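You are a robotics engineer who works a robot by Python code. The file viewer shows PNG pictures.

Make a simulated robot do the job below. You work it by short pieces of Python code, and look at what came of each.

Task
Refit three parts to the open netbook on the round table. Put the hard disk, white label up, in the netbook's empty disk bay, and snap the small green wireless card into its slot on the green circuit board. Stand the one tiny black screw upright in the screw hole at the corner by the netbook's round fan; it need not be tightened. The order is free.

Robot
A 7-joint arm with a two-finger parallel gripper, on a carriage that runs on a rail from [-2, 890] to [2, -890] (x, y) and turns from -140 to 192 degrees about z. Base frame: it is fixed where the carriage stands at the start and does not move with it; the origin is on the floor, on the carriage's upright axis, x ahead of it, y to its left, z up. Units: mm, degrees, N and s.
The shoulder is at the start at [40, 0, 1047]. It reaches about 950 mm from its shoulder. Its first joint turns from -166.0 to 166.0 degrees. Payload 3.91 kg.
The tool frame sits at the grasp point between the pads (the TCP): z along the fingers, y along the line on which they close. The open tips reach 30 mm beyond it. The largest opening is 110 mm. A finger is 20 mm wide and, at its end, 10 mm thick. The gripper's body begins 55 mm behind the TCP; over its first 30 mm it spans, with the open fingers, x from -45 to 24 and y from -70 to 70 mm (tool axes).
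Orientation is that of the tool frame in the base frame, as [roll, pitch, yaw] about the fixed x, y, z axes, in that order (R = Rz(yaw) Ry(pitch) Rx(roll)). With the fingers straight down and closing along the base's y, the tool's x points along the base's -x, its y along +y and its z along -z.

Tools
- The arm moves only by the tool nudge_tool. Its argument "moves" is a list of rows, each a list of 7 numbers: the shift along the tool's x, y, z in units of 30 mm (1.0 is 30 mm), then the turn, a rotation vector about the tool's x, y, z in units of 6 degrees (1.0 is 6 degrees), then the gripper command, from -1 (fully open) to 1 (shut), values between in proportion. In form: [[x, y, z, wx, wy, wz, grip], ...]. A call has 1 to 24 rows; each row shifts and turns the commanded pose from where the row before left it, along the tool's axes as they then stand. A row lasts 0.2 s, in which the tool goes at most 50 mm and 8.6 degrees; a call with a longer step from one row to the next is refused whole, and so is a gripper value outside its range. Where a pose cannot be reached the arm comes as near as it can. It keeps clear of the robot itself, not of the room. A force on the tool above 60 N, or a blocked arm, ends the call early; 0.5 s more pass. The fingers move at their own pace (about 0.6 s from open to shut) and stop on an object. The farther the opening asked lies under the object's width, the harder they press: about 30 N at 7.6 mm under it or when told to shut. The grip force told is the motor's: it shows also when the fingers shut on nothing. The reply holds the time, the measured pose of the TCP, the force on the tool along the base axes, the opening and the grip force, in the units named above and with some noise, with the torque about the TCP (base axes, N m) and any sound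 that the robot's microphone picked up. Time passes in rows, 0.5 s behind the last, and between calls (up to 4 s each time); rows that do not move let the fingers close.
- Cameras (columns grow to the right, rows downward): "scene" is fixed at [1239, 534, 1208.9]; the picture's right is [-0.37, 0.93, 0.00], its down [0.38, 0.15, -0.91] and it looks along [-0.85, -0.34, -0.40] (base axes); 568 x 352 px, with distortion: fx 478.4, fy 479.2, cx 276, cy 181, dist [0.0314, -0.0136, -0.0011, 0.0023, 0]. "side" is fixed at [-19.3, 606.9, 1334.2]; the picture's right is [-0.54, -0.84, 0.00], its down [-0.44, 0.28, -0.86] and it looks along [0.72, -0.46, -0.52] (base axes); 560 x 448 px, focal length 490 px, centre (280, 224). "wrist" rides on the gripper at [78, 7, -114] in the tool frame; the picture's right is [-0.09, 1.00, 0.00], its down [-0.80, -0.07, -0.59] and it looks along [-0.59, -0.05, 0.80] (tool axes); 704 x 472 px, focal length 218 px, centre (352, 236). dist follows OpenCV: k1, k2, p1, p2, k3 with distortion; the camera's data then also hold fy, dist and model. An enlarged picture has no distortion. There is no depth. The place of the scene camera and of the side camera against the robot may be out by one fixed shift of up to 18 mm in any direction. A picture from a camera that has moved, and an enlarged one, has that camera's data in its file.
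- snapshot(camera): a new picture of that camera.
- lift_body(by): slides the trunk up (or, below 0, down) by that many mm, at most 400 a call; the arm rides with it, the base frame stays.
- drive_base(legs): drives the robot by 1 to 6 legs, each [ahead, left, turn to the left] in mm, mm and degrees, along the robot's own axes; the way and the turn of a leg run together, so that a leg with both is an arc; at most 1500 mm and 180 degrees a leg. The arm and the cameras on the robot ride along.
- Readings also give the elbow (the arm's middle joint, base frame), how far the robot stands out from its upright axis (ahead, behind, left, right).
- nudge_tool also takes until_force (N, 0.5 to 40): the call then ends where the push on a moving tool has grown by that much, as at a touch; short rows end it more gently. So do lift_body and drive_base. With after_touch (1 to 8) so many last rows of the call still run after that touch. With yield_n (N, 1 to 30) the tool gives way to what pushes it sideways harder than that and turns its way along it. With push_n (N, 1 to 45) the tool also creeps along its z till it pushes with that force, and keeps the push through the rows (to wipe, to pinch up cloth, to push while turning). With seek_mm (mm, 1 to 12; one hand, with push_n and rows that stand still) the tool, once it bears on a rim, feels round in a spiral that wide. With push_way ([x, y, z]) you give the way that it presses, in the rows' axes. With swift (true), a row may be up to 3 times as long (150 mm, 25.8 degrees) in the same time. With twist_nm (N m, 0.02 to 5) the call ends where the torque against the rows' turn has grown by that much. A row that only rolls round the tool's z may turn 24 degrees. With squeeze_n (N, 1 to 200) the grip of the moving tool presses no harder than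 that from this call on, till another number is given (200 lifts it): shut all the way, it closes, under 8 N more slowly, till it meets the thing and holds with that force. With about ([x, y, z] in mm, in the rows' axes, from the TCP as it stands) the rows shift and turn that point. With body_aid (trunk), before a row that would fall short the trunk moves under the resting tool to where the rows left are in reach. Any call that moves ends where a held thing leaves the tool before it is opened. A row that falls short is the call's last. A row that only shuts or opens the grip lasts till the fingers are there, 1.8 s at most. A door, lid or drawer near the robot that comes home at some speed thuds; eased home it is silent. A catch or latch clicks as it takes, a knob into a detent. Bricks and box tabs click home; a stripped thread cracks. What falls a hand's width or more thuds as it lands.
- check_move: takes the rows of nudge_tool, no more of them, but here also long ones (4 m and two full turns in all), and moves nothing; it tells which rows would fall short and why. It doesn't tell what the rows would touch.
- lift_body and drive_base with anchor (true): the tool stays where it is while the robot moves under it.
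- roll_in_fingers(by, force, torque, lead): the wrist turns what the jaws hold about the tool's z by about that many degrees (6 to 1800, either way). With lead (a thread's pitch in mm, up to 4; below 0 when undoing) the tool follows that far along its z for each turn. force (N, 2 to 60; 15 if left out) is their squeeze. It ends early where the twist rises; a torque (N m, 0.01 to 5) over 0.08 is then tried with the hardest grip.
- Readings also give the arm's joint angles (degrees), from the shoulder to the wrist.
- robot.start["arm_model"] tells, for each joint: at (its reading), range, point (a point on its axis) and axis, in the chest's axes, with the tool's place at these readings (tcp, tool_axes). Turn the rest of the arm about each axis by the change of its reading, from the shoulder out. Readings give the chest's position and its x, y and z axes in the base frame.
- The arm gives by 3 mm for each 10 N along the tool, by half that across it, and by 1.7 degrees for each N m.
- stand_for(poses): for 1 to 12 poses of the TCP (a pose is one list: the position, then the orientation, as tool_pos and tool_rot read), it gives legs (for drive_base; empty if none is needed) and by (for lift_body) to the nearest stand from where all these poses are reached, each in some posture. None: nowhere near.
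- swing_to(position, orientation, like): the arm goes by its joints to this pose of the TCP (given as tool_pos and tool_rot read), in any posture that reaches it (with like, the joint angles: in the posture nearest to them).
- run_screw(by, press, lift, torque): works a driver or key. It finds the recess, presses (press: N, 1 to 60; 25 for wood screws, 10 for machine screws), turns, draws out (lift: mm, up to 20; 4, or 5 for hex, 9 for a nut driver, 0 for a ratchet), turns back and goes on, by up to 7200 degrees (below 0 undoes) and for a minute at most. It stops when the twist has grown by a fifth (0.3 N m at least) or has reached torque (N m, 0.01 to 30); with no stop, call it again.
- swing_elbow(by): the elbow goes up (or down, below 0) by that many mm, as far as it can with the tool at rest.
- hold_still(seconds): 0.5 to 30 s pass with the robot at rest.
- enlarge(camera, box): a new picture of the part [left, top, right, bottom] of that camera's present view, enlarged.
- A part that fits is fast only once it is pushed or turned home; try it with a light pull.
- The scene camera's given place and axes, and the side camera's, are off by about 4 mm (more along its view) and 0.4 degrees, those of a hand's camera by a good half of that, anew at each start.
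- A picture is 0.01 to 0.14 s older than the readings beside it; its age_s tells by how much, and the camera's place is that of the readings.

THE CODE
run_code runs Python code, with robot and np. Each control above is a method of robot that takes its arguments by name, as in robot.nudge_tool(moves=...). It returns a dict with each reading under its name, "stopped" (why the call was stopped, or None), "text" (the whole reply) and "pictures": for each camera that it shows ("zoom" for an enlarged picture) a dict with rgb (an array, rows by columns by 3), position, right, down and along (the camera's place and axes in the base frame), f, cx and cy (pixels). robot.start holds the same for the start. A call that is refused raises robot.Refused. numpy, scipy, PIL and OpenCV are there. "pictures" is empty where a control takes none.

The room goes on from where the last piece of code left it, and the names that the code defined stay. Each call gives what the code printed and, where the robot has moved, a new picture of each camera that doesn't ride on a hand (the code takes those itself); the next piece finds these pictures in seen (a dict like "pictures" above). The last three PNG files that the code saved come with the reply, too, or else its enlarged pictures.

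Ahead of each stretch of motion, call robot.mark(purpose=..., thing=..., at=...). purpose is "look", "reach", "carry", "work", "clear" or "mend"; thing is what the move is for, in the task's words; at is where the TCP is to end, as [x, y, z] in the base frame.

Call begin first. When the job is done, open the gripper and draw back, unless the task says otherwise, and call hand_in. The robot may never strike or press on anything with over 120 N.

Request:
begin()

```text
The code runs in /workdir/runs/start0.
clock: 0.0
tool_pos: [440.7, -145.8, 1040.7]
tool_rot: [-180.0, 0.1, 179.9]
wrist_force: [0.4, 0.2, 0.7]
wrist_torque: [0.0, 0.01, 0.01]
grip_width: 109.9
grasp_force: 0.1
joint angles: [21.0, 10.3, 1.2, 113.4, -0.3, 56.3, -19.7]
elbow: [138.2, -36.5, 1414.6]
trunk travel left (down, up): [-492.0, 98.0]
robot x, y, heading: [2.0, 0.5, 0.1]
stands out: [494.0, 209.0, 1100.0, 1100.0]
chest position: [0.0, -0.6, 1046.3]
chest axes: [[1.0, 0.0, 0.0], [0.0, 1.0, 0.0], [0.0, 0.0, 1.0]]
at 0 s; pictures: scene, side
```

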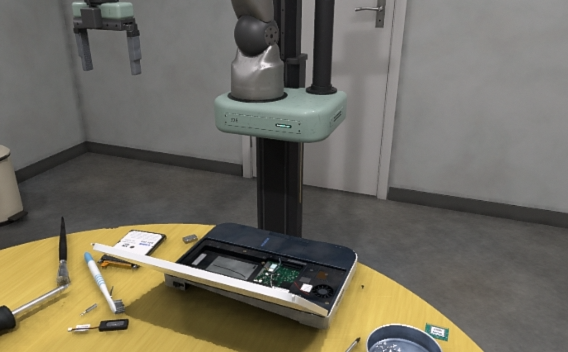

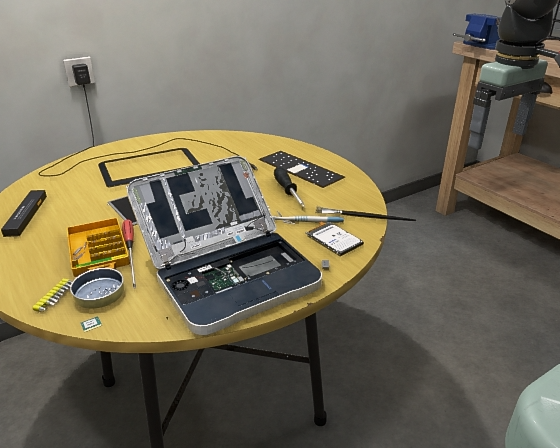

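```python
from PIL import Image
import cv2, json
print({k:v for k,v in robot.start.items() if k!='pictures'})
for k,p in robot.start['pictures'].items():
    print(k,{a:b for a,b in p.items() if a!='rgb'})
def save(p,name,scale=1):
    im=Image.fromarray(np.asarray(p['rgb']).astype(np.uint8))
    if scale!=1: im=im.resize((int(im.width*scale),int(im.height*scale)),Image.LANCZOS)
    im.save(name)
Z={}
def zoom(cam,box,name):
    r=robot.enlarge(camera=cam,box=box)
    p=r['pictures']['zoom']; Z[name]=p; save(p,name+'.png'); 
    print(name,p['rgb'].shape,{a:b for a,b in p.items() if a!='rgb'})
    return p
zoom('side',[140,220,340,350],'s1')
zoom('scene',[160,210,370,340],'c1')
r=robot.snapshot(camera='wrist');p=r['pictures']['wrist'];Z['w0']=p;save(p,'w0.png');print({a:b for a,b in p.items() if a!='rgb'})
```

```text
{'stopped': None, 'text': 'clock: 0.0\ntool_pos: [440.7, -145.8, 1040.7]\ntool_rot: [-180.0, 0.1, 179.9]\nwrist_force: [0.4, 0.2, 0.7]\nwrist_torque: [0.0, 0.01, 0.01]\ngrip_width: 109.9\ngrasp_force: 0.1\njoint angles: [21.0, 10.3, 1.2, 113.4, -0.3, 56.3, -19.7]\nelbow: [138.2, -36.5, 1414.6]\ntrunk travel left (down, up): [-492.0, 98.0]\nrobot x, y, heading: [2.0, 0.5, 0.1]\nstands out: [494.0, 209.0, 1100.0, 1100.0]\nchest position: [0.0, -0.6, 1046.3]\nchest axes: [[1.0, 0.0, 0.0], [0.0, 1.0, 0.0], [0.0, 0.0, 1.0]]', 'clock': 0.0, 'tool_pos': [440.7, -145.8, 1040.7], 'tool_rot': [-180.0, 0.1, 179.9], 'wrist_force': [0.4, 0.2, 0.7], 'wrist_torque': [0.0, 0.01, 0.01], 'grip_width': 109.9, 'grasp_force': 0.1, 'joint angles': [21.0, 10.3, 1.2, 113.4, -0.3, 56.3, -19.7], 'elbow': [138.2, -36.5, 1414.6], 'trunk travel left (down, up)': [-492.0, 98.0], 'robot x, y, heading': [2.0, 0.5, 0.1], 'stands out': [494.0, 209.0, 1100.0, 1100.0], 'chest position': [0.0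, -0.6, 1046.3], 'chest axes': [[1.0, 0.0, 0.0], [0.0, 1.0, 0.0], [0.0, 0.0, 1.0]], 'arm_model': {'at': [21.01, 10.3, 1.19, 113.38, -0.26, 56.33, -19.7], 'range': [[-164.0, 164.0], [-84.0, 118.0], [-147.0, 147.0], [2.0, 147.0], [-164.0, 164.0], [-115.0, 115.0], [-172.0, 172.0]], 'point': [[40.0, 0.0, -160.0], [40.0, 0.0, 0.0], [59.0, -7.3, 112.2], [138.4, -36.9, 367.1], [248.3, -76.5, 334.7], [440.1, -145.1, 199.0], [440.1, -145.1, 129.0]], 'axis': [[0.0, 0.0, -1.0], [0.3585, 0.9335, 0.0], [0.1669, -0.0641, 0.9839], [0.3393, 0.9407, 0.0037], [0.7835, -0.2805, -0.5545], [0.337, 0.9415, 0.0], [-0.0001, 0.0, -1.0]], 'slides': [False, False, False, False, False, False, False], 'tcp': [440.1, -145.1, -6.0], 'tool_axes': [[-1.0, 0.0, 0.0001], [0.0, 1.0, 0.0], [-0.0001, 0.0, -1.0]]}}
scene {'position': array([1239. ,  534. , 1208.9]), 'right': array([-0.3679,  0.9299,  0.    ]), 'down': array([ 0.3754,  0.1486, -0.9149]), 'along': array([-0.8507, -0.3366, -0.4038]), 'f': 478.4, 'cx': 276.0, 'cy': 181.0, 'fy': 479.2, 'dist': array([ 0.0314, -0.0136, -0.0011,  0.0023,  0.    ]), 'model': 'radial', 'age_s': 0.11}
wrist {'position': array([ 362.3, -137.9, 1153. ]), 'right': array([8.780e-02, 9.961e-01, 7.000e-04]), 'down': array([ 0.801 , -0.0709,  0.5944]), 'along': array([ 0.5922, -0.0516, -0.8041]), 'f': 217.7, 'cx': 352.0, 'cy': 236.0, 'age_s': 0.026}
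side {'position': array([ -19.3,  606.9, 1334.2]), 'right': array([-0.5369, -0.8436,  0.    ]), 'down': array([-0.4359,  0.2774, -0.8561]), 'along': array([ 0.7223, -0.4597, -0.5167]), 'f': 490.3, 'cx': 280.0, 'cy': 224.0, 'age_s': 0.065}
s1 (448, 560, 3) {'position': array([ -19.3,  606.9, 1334.2]), 'right': array([-0.5369, -0.8436,  0.    ]), 'down': array([-0.4359,  0.2774, -0.8561]), 'along': array([ 0.7223, -0.4597, -0.5167]), 'f': 1372.7, 'cx': 392.0, 'cy': 53.2, 'age_s': 0.065}
c1 (351, 568, 3) {'position': array([1239. ,  534. , 1208.9]), 'right': array([-0.3679,  0.9299,  0.    ]), 'down': array([ 0.3754,  0.1486, -0.9149]), 'along': array([-0.8507, -0.3366, -0.4038]), 'f': 1295.6, 'cx': 314.0, 'cy': -78.2, 'age_s': 0.11}
{'position': array([ 362.3, -137.9, 1153. ]), 'right': array([8.780e-02, 9.961e-01, 7.000e-04]), 'down': array([ 0.801 , -0.0709,  0.5944]), 'along': array([ 0.5922, -0.0516, -0.8041]), 'f': 217.7, 'cx': 352.0, 'cy': 236.0, 'age_s': 0.026}
at 0 s; pictures: s1.png, c1.png, w0.png
```

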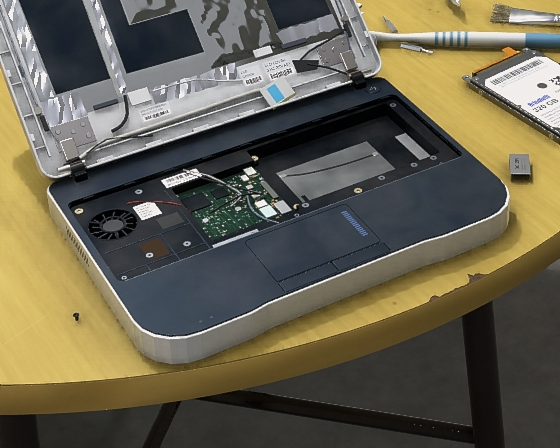

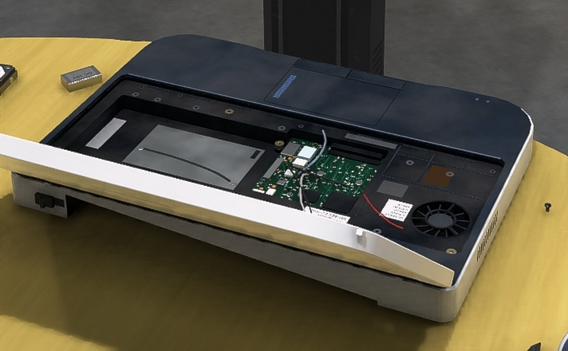

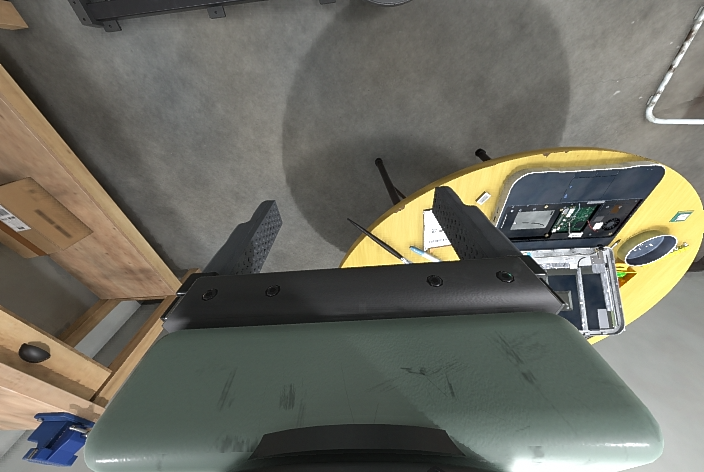

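```python
def zoom(cam,box,name,scale=2):
    r=robot.enlarge(camera=cam,box=box)
    p=r['pictures']['zoom']; Z[name]=p; save(p,name+'.png',scale); 
    print(name,p['rgb'].shape,p['f'],p['cx'],p['cy'])
    return p
zoom('side',[220,232,310,304],'s_bay')
zoom('side',[155,252,245,324],'s_fan')
zoom('side',[290,205,380,277],'s_disk')
```

```text
s_bay (448, 560, 3) 3050.5 373.3 -49.8
s_fan (448, 560, 3) 3050.5 777.8 -174.2
s_disk (448, 560, 3) 3050.5 -62.2 118.2
at 0 s; pictures: s_bay.png, s_fan.png, s_disk.png
```

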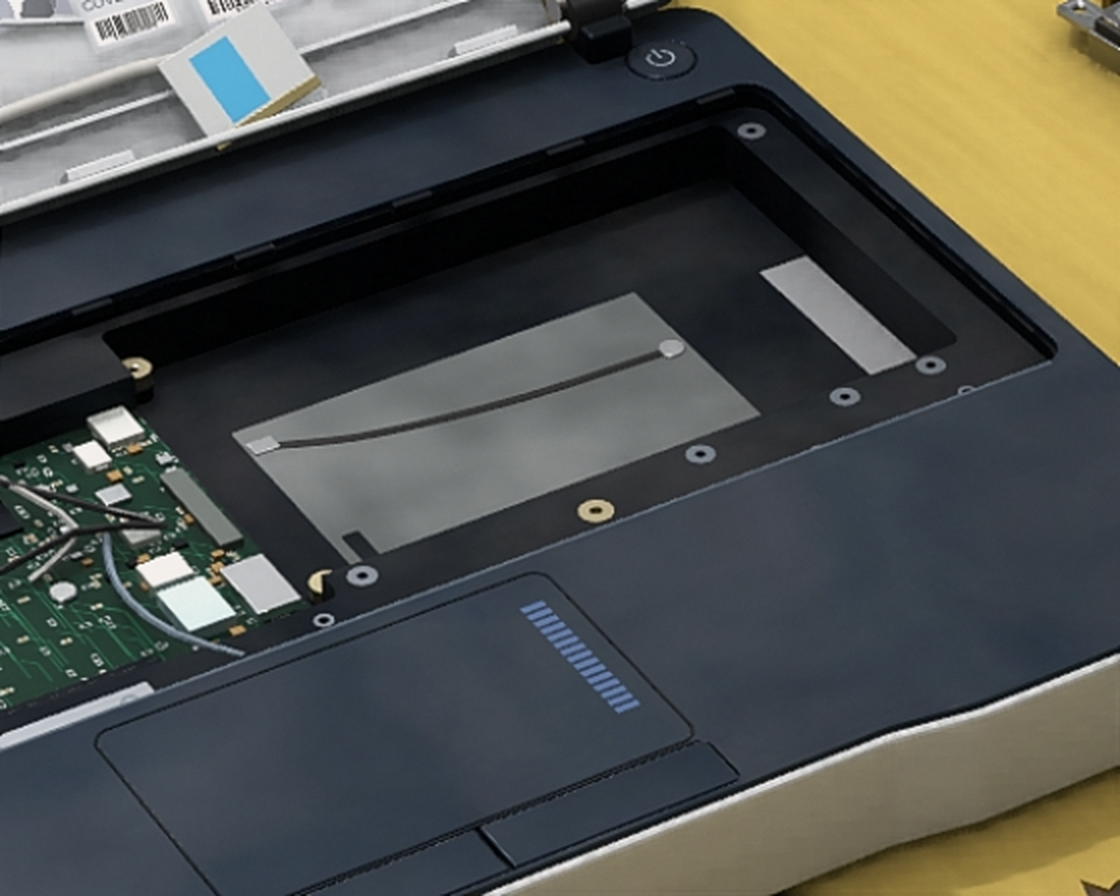

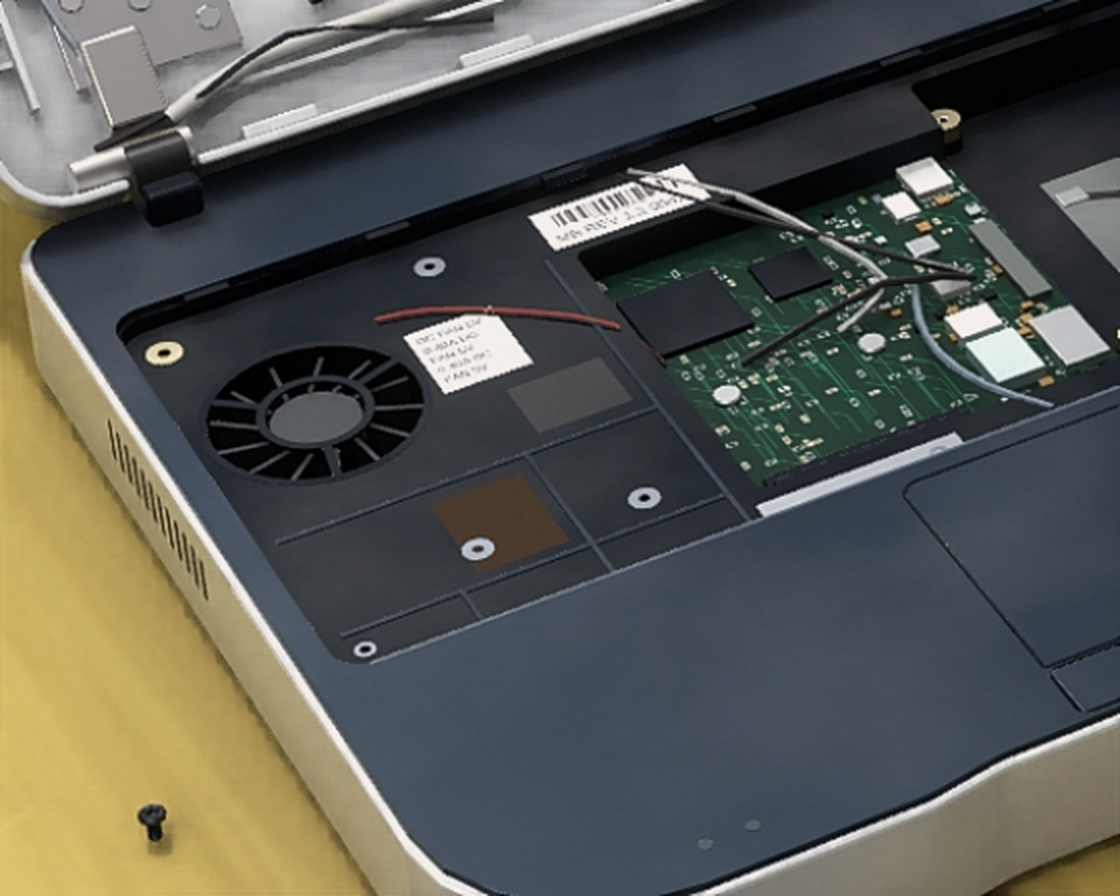

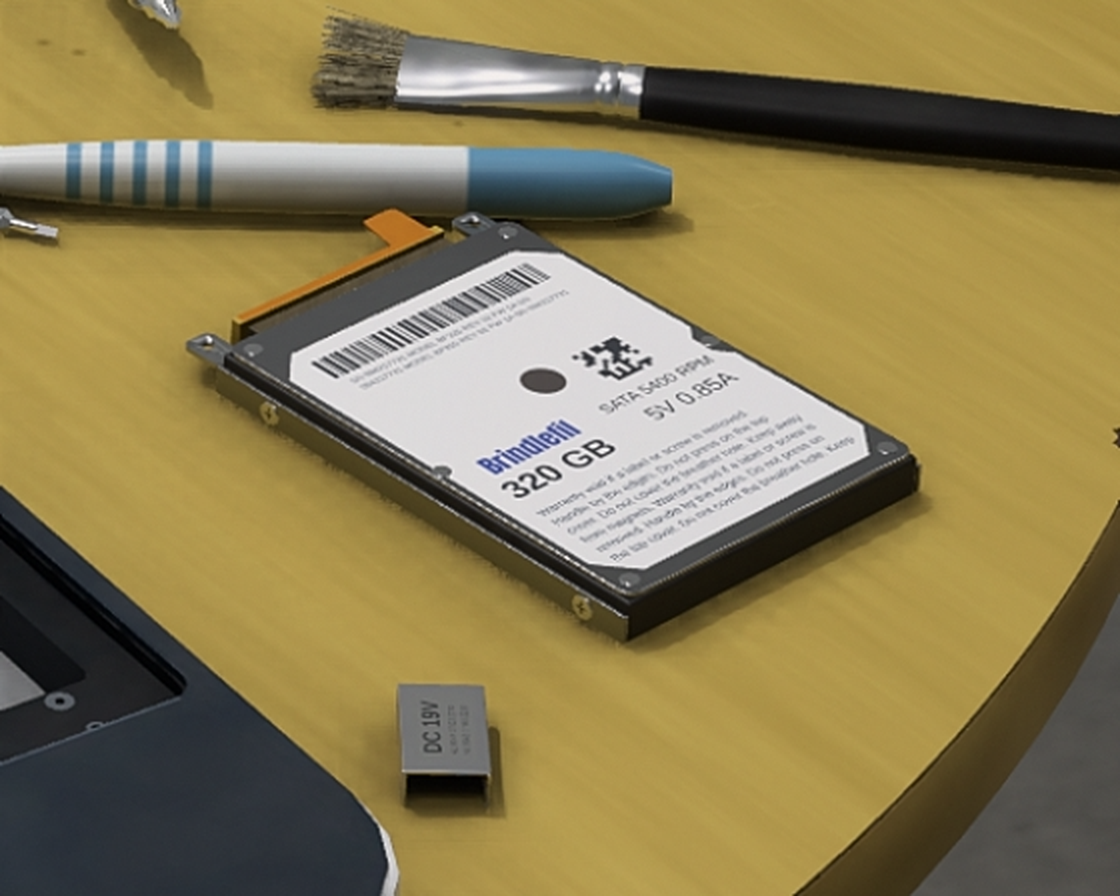

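```python
zoom('scene',[185,235,280,294],'c_bay')
zoom('scene',[250,250,345,309],'c_fan')
zoom('scene',[95,215,190,274],'c_disk')
```

```text
c_bay (351, 568, 3) 2853.2 543.6 -321.7
c_fan (351, 568, 3) 2853.2 156.3 -410.5
c_disk (351, 568, 3) 2853.2 1079.4 -202.3
at 0 s; pictures: c_bay.png, c_fan.png, c_disk.png
```

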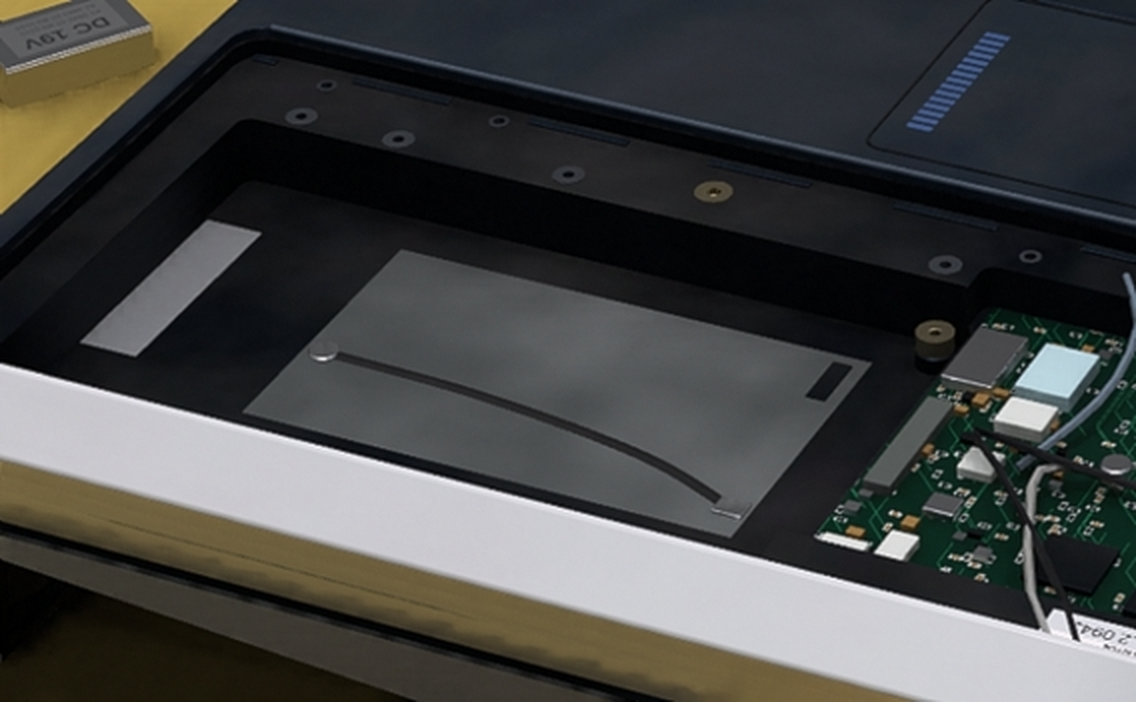

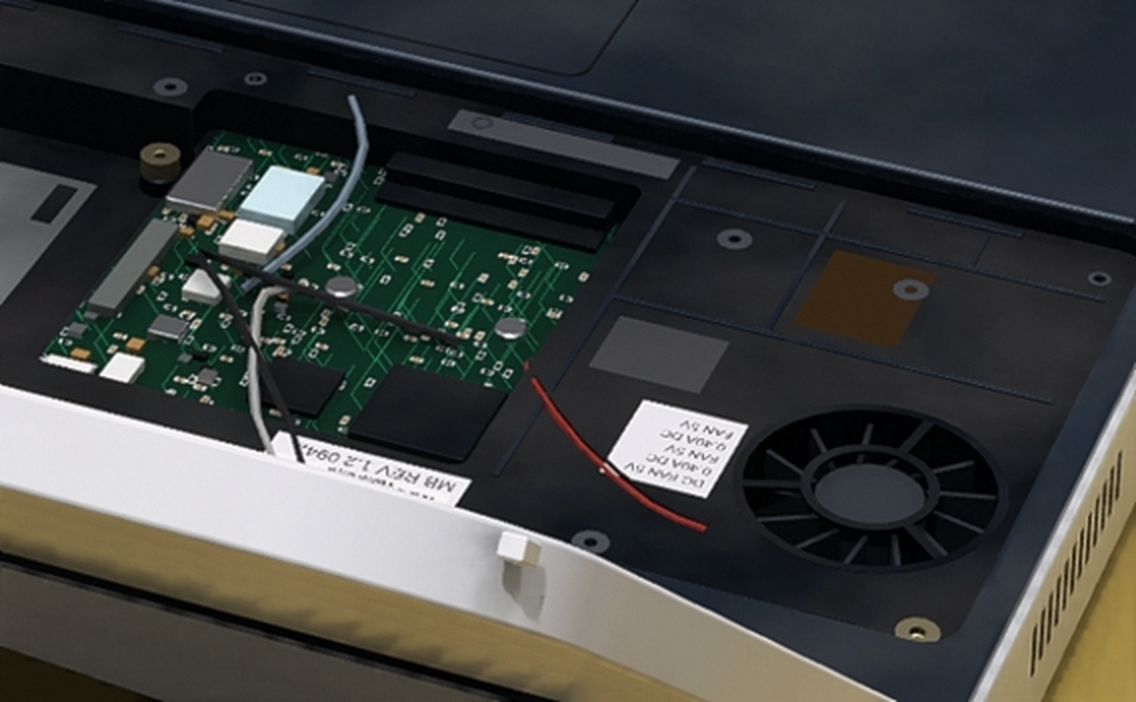

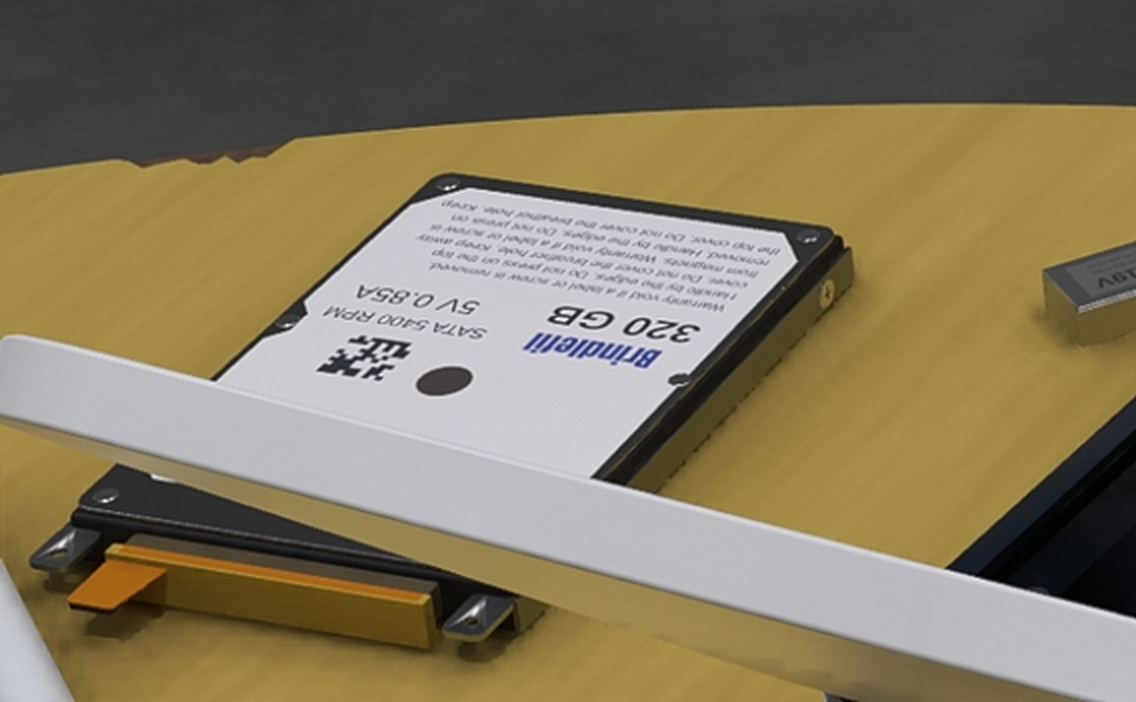

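```python
zoom('scene',[405,310,470,350],'c_card')
zoom('side',[65,302,120,346],'s_card')
zoom('wrist',[490,160,670,280],'w_nb')
```

```text
c_card (351, 568, 3) 4206.3 -1123.7 -1124.8
s_card (448, 560, 3) 4991.7 2189.1 -794.2
w_nb (472, 704, 3) 851.5 -539.7 298.6
at 0 s; pictures: c_card.png, s_card.png, w_nb.png
```

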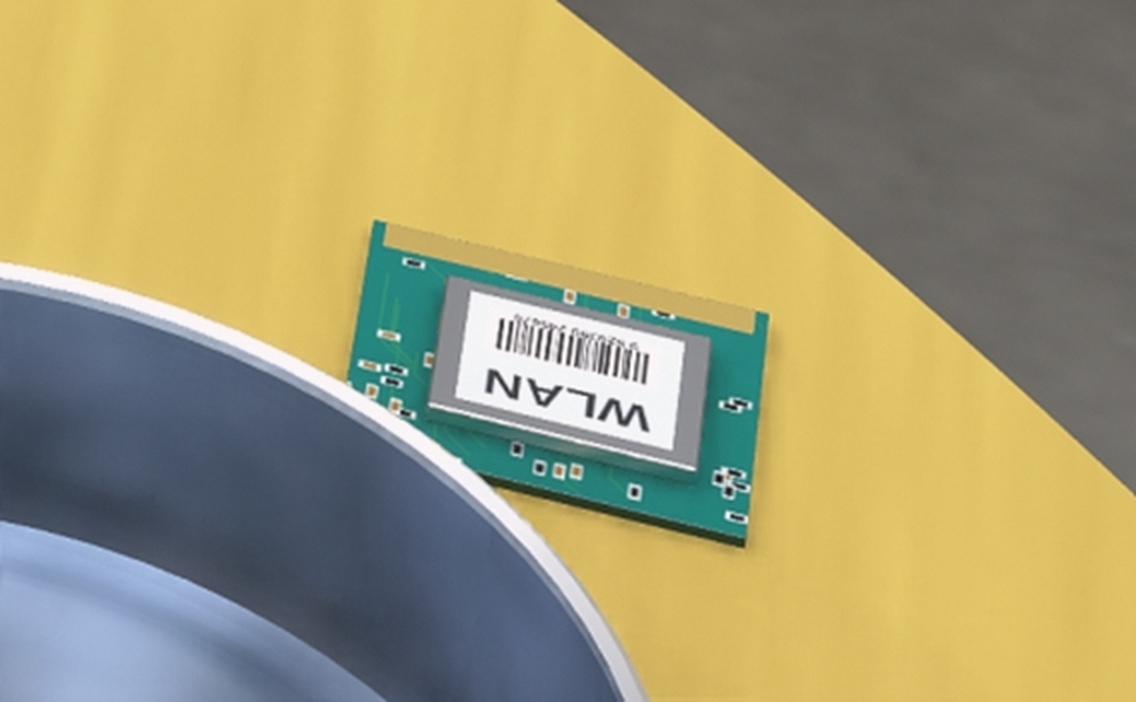

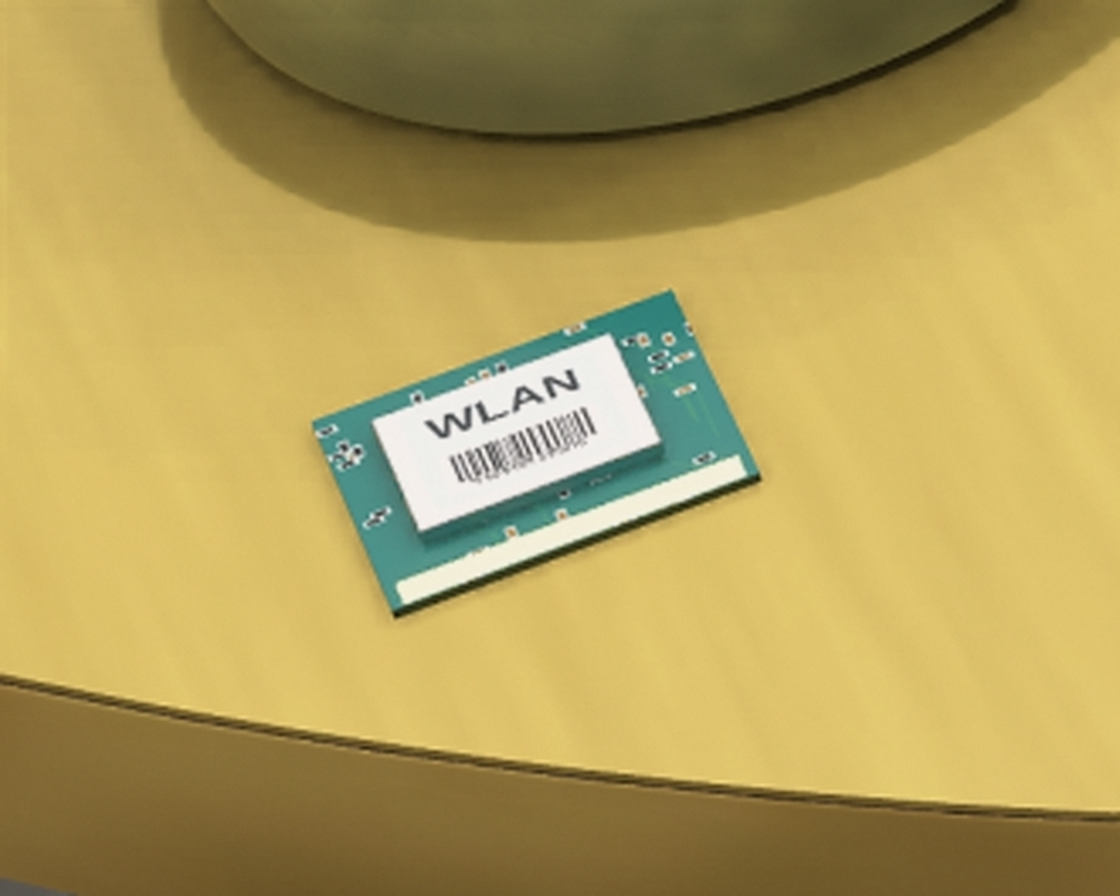

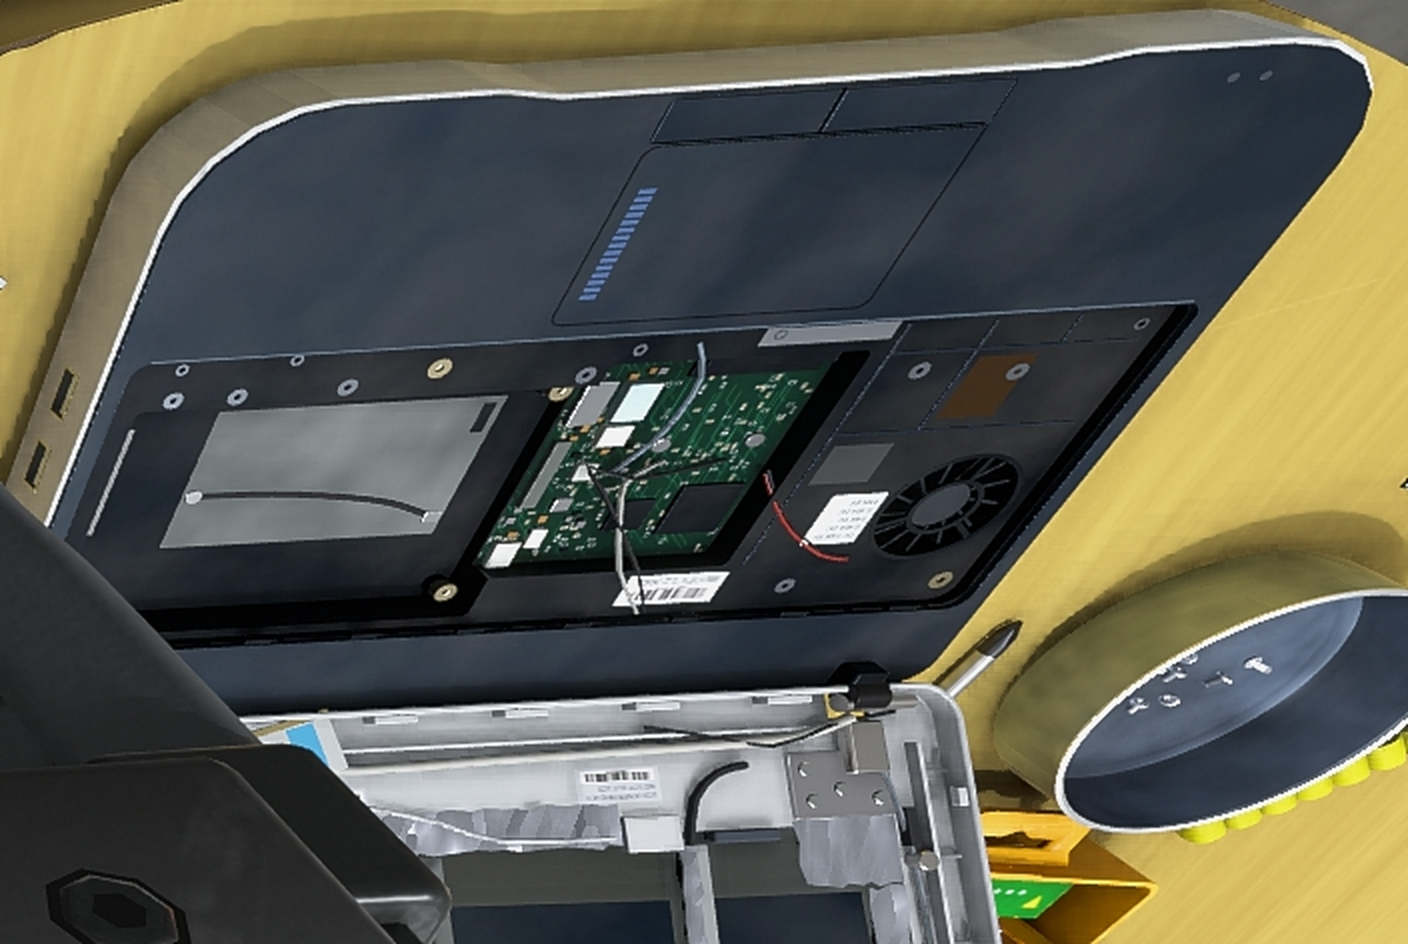

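```python
from scipy.spatial.transform import Rotation as Rot
from scipy.optimize import least_squares
np.set_printoptions(precision=2,suppress=True,linewidth=160)
def ray(name,u,v,s=2):
    p=Z[name]; d=p['right']*(u/s-p['cx'])/p['f']+p['down']*(v/s-p['cy'])/p['f']+p['along']
    return np.array(p['position'],float),d/np.linalg.norm(d)
def tri(obs,rayf=None):
    rayf=rayf or ray
    A=np.zeros((3,3));b=np.zeros(3);rs=[]
    for o in obs:
        c,d=rayf(*o);M=np.eye(3)-np.outer(d,d);A+=M;b+=M@c;rs.append((c,M))
    X=np.linalg.solve(A,b)
    return X,np.array([np.linalg.norm(M@(X-c)) for c,M in rs])
OBS={
'A':[('s_bay',595,511),('c_bay',713,191),('w_nb',440,368)],
'B':[('s_bay',700,454),('c_bay',568,174),('w_nb',347,387)],
'C':[('s_bay',845,397),('c_bay',398,139),('w_nb',237,397)],
'D':[('s_bay',931,365),('c_bay',301,116),('w_nb',173,401)],
'E':[('s_bay',362,575),('c_bay',945,264),('w_nb',586,375)],
'F':[('s_bay',323,620),('c_bay',1030,256),('w_nb',640,350)],
'G':[('c_bay',935,331),('w_nb',561,393)],
'H':[('s_bay',135,368),('w_nb',445,592)],
'hole':[('s_fan',164,353),('c_fan',917,631),('w_nb',940,580)],
'I':[('s_fan',429,266),('c_fan',590,541),('w_nb',784,585)],
'J':[('s_fan',478,548),('c_fan',910,290),('w_nb',1017,372)],
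'K':[('s_fan',644,497),('c_fan',734,239),('w_nb',919,371)],
'L':[('s_fan',365,649),('c_fan',1099,278),('w_nb',1142,324)],
'd_dot':[('s_disk',543,381),('c_disk',444,380)],
'd_s1':[('s_disk',629,580),('c_disk',808,237)],
'd_s2':[('s_disk',886,448),('c_disk',447,184)],
'd_s3':[('s_disk',508,233),('c_disk',105,496)],
'd_e1':[('s_disk',208,345),('c_disk',473,623)],
'd_e2':[('s_disk',471,222),('c_disk',59,552)],
'k1':[('s_card',394,610),('c_card',769,313)],
'k2':[('s_card',760,474),('c_card',374,220)],
'k3':[('s_card',312,421),('c_card',746,539)],
}
for k,o in OBS.items():
    print(k,*tri(o), tri(o[:2])[0])
zoom('scene',[340,272,388,302],'c_screw')
zoom('side',[152,306,182,330],'s_screw')
zoom('scene',[272,255,312,280],'c_slot')
```

```text
A [612.04 228.95 774.53] [7.62 1.97 7.32] [618.43 229.95 777.82]
B [615.74 207.83 774.51] [7.67 1.86 7.37] [621.98 208.99 777.93]
C [616.32 180.88 774.49] [7.65 1.8  7.38] [622.4  182.15 777.93]
D [616.08 164.89 774.57] [7.69 1.76 7.43] [622.1  166.27 778.06]
E [617.19 266.7  774.58] [7.55 2.12 7.14] [623.65 267.5  777.78]
F [610.89 276.83 774.54] [7.54 2.14 7.12] [617.41 277.61 777.7 ]
G [620.82 267.88 764.27] [1.32 1.32] [620.82 267.88 764.27]
H [687.66 266.71 771.39] [6.83 6.83] [687.66 266.71 771.39]
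hole [692.99 395.95 774.13] [6.99 2.38 6.52] [699.49 395.97 777.15]
I [691.27 354.06 774.21] [7.18 2.21 6.78] [697.72 354.29 777.43]
J [625.63 375.23 774.43] [7.36 2.57 6.78] [632.47 375.5  777.33]
K [623.2  350.36 774.47] [7.41 2.42 6.87] [629.95 350.77 777.47]
L [613.88 397.46 774.5 ] [7.35 2.68 6.74] [620.85 397.68 777.3 ]
d_dot [665.66  36.46 769.47] [2.21 2.21] [665.66  36.46 769.47]
d_s1 [610.43  61.76 769.08] [2.38 2.38] [610.43  61.76 769.08]
d_s2 [617.64   0.79 769.45] [2.38 2.38] [617.64   0.79 769.45]
d_s3 [708.49  11.01 769.17] [2.16 2.16] [708.49  11.01 769.17]
d_e1 [711.17  74.78 765.51] [2.33 2.33] [711.17  74.78 765.51]
d_e2 [718.89  11.2  766.26] [2.17 2.17] [718.89  11.2  766.26]
k1 [666.42 559.06 759.  ] [2.69 2.69] [666.42 559.06 759.  ]
k2 [666.39 529.3  758.97] [2.55 2.55] [666.39 529.3  758.97]
k3 [693.26 559.14 758.89] [2.57 2.57] [693.26 559.14 758.89]
c_screw (351, 568, 3) 5620.0 -745.4 -1064.7
s_screw (448, 560, 3) 7844.1 2088.0 -1280.0
c_slot (351, 568, 3) 6732.9 59.2 -1039.3
at 0 s; pictures: c_screw.png, s_screw.png, c_slot.png
```

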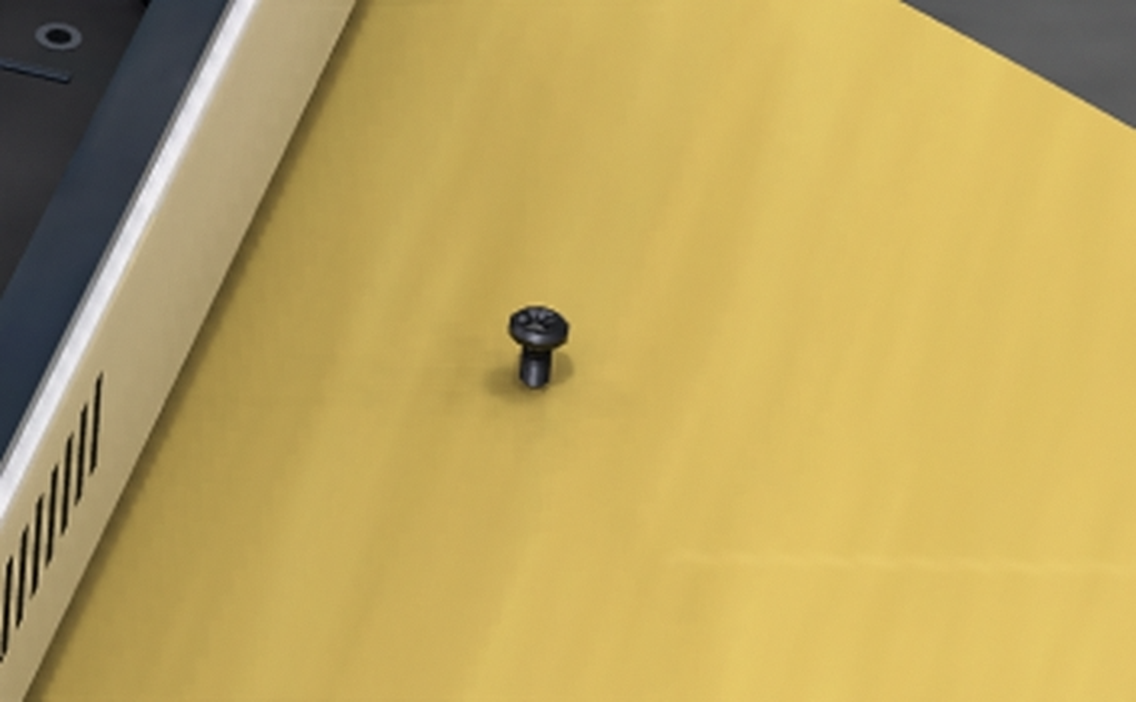

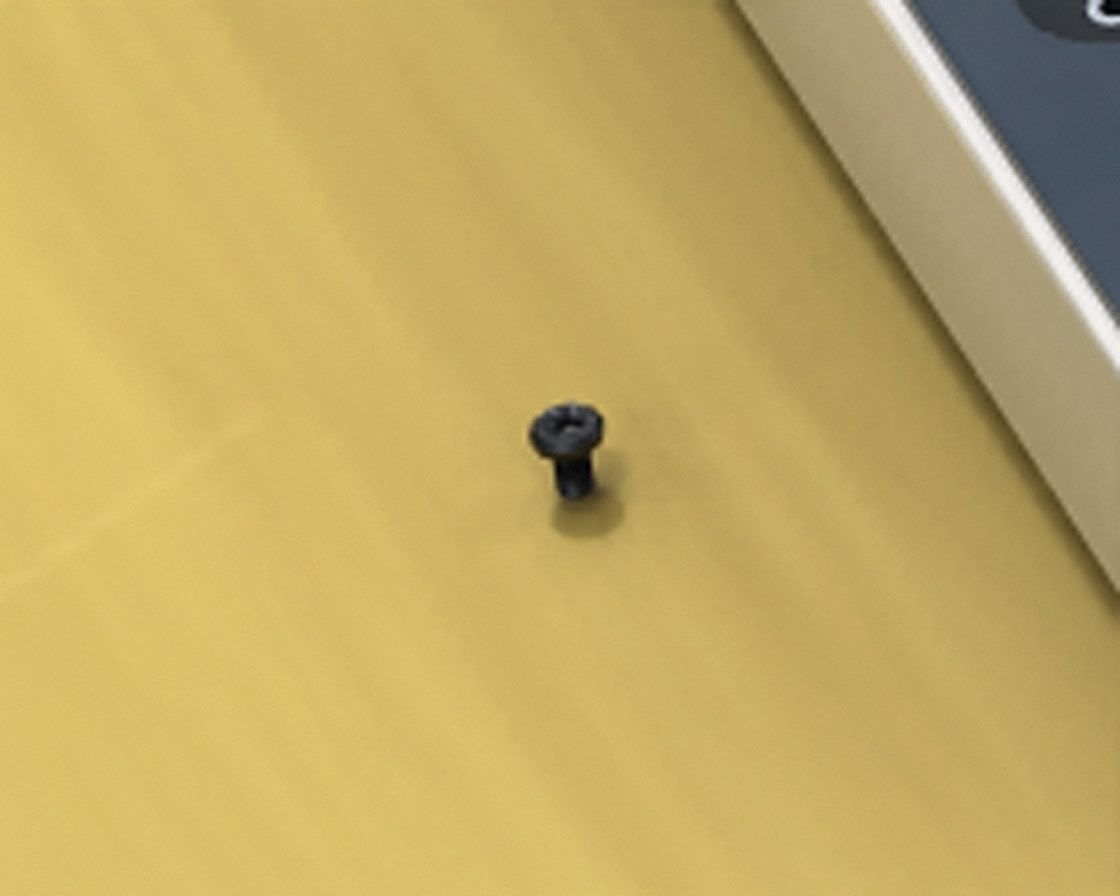

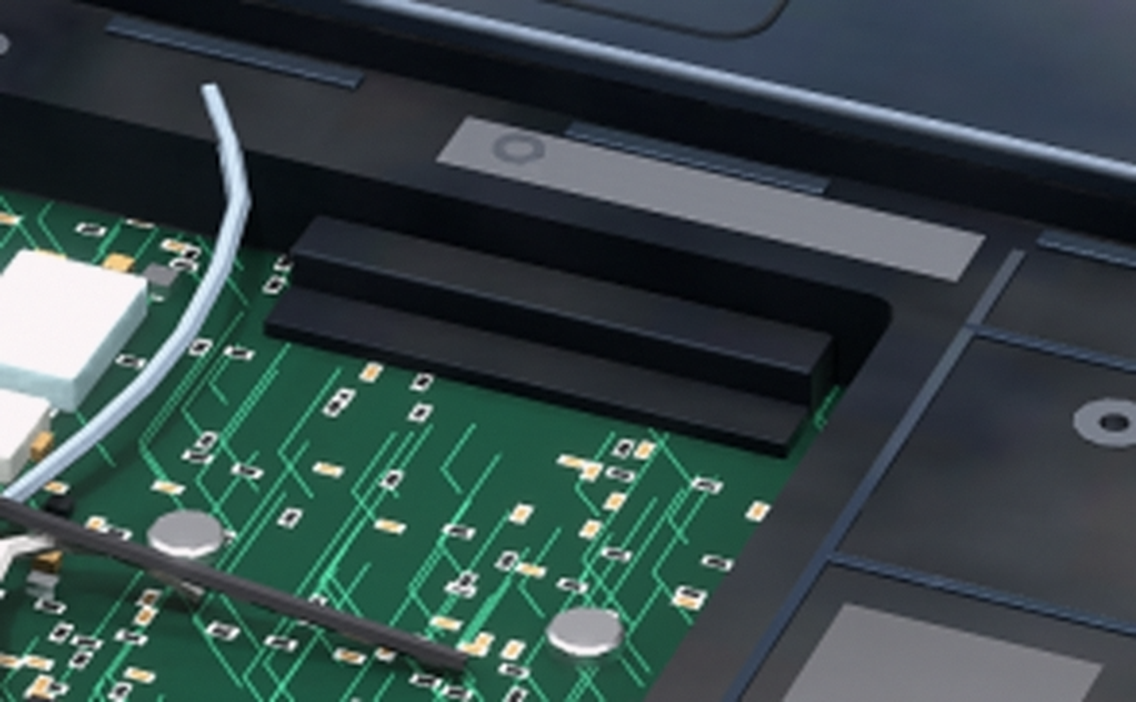

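```python
zoom('scene',[60,20,155,79],'c_f0')
zoom('side',[455,85,545,157],'s_f0')
zoom('wrist',[220,130,490,311],'w_f0')
```

```text
c_f0 (351, 568, 3) 2857.2 1286.8 955.1
s_f0 (448, 560, 3) 3050.5 -1088.9 864.9
w_f0 (472, 704, 3) 567.7 344.2 276.4
at 0 s; pictures: c_f0.png, s_f0.png, w_f0.png
```

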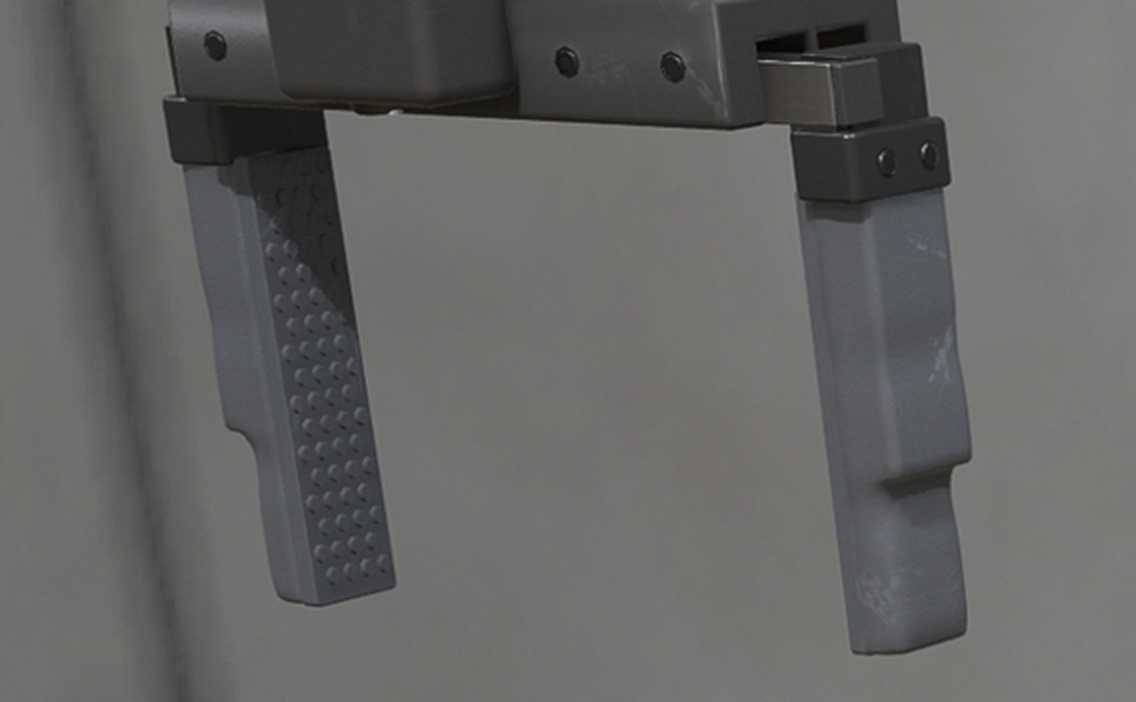

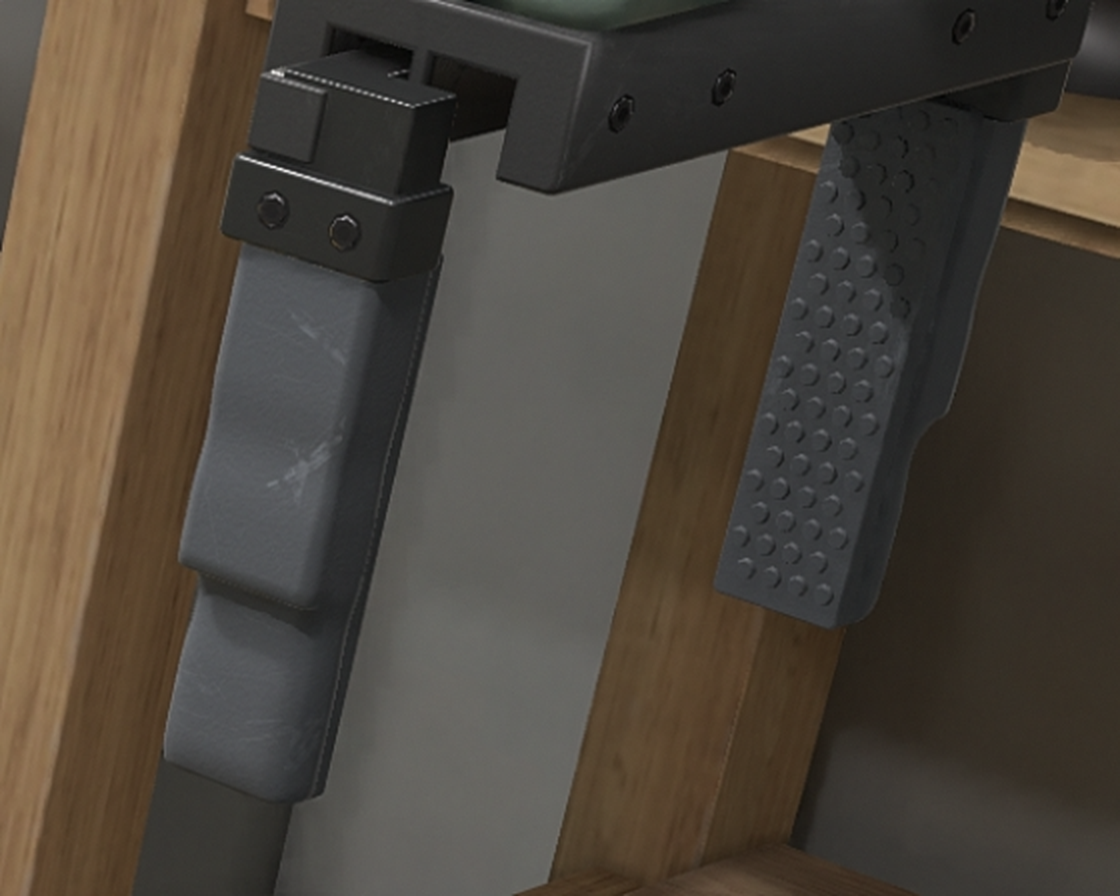

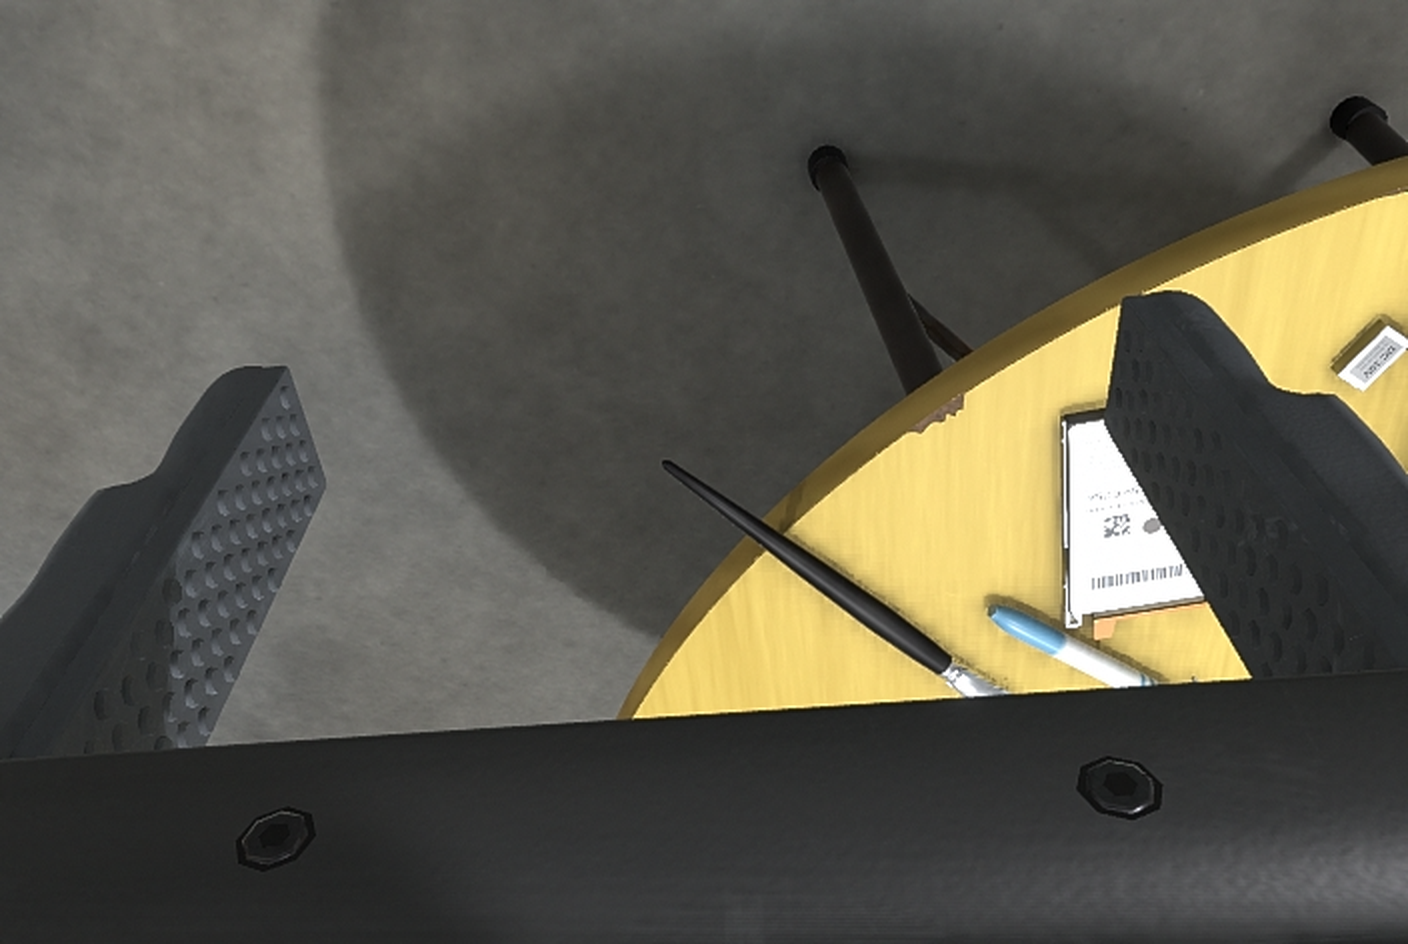

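```python
zoom('side',[110,140,300,292],'s_lid')
zoom('scene',[80,200,340,352],'c_lid')
zoom('side',[20,210,180,338],'s_bowl')
```

```text
s_lid (448, 560, 3) 1445.0 501.1 247.6
c_lid (351, 568, 3) 1047.4 428.1 -31.8
s_bowl (448, 560, 3) 1715.9 910.0 49.0
at 0 s; pictures: s_lid.png, c_lid.png, s_bowl.png
```

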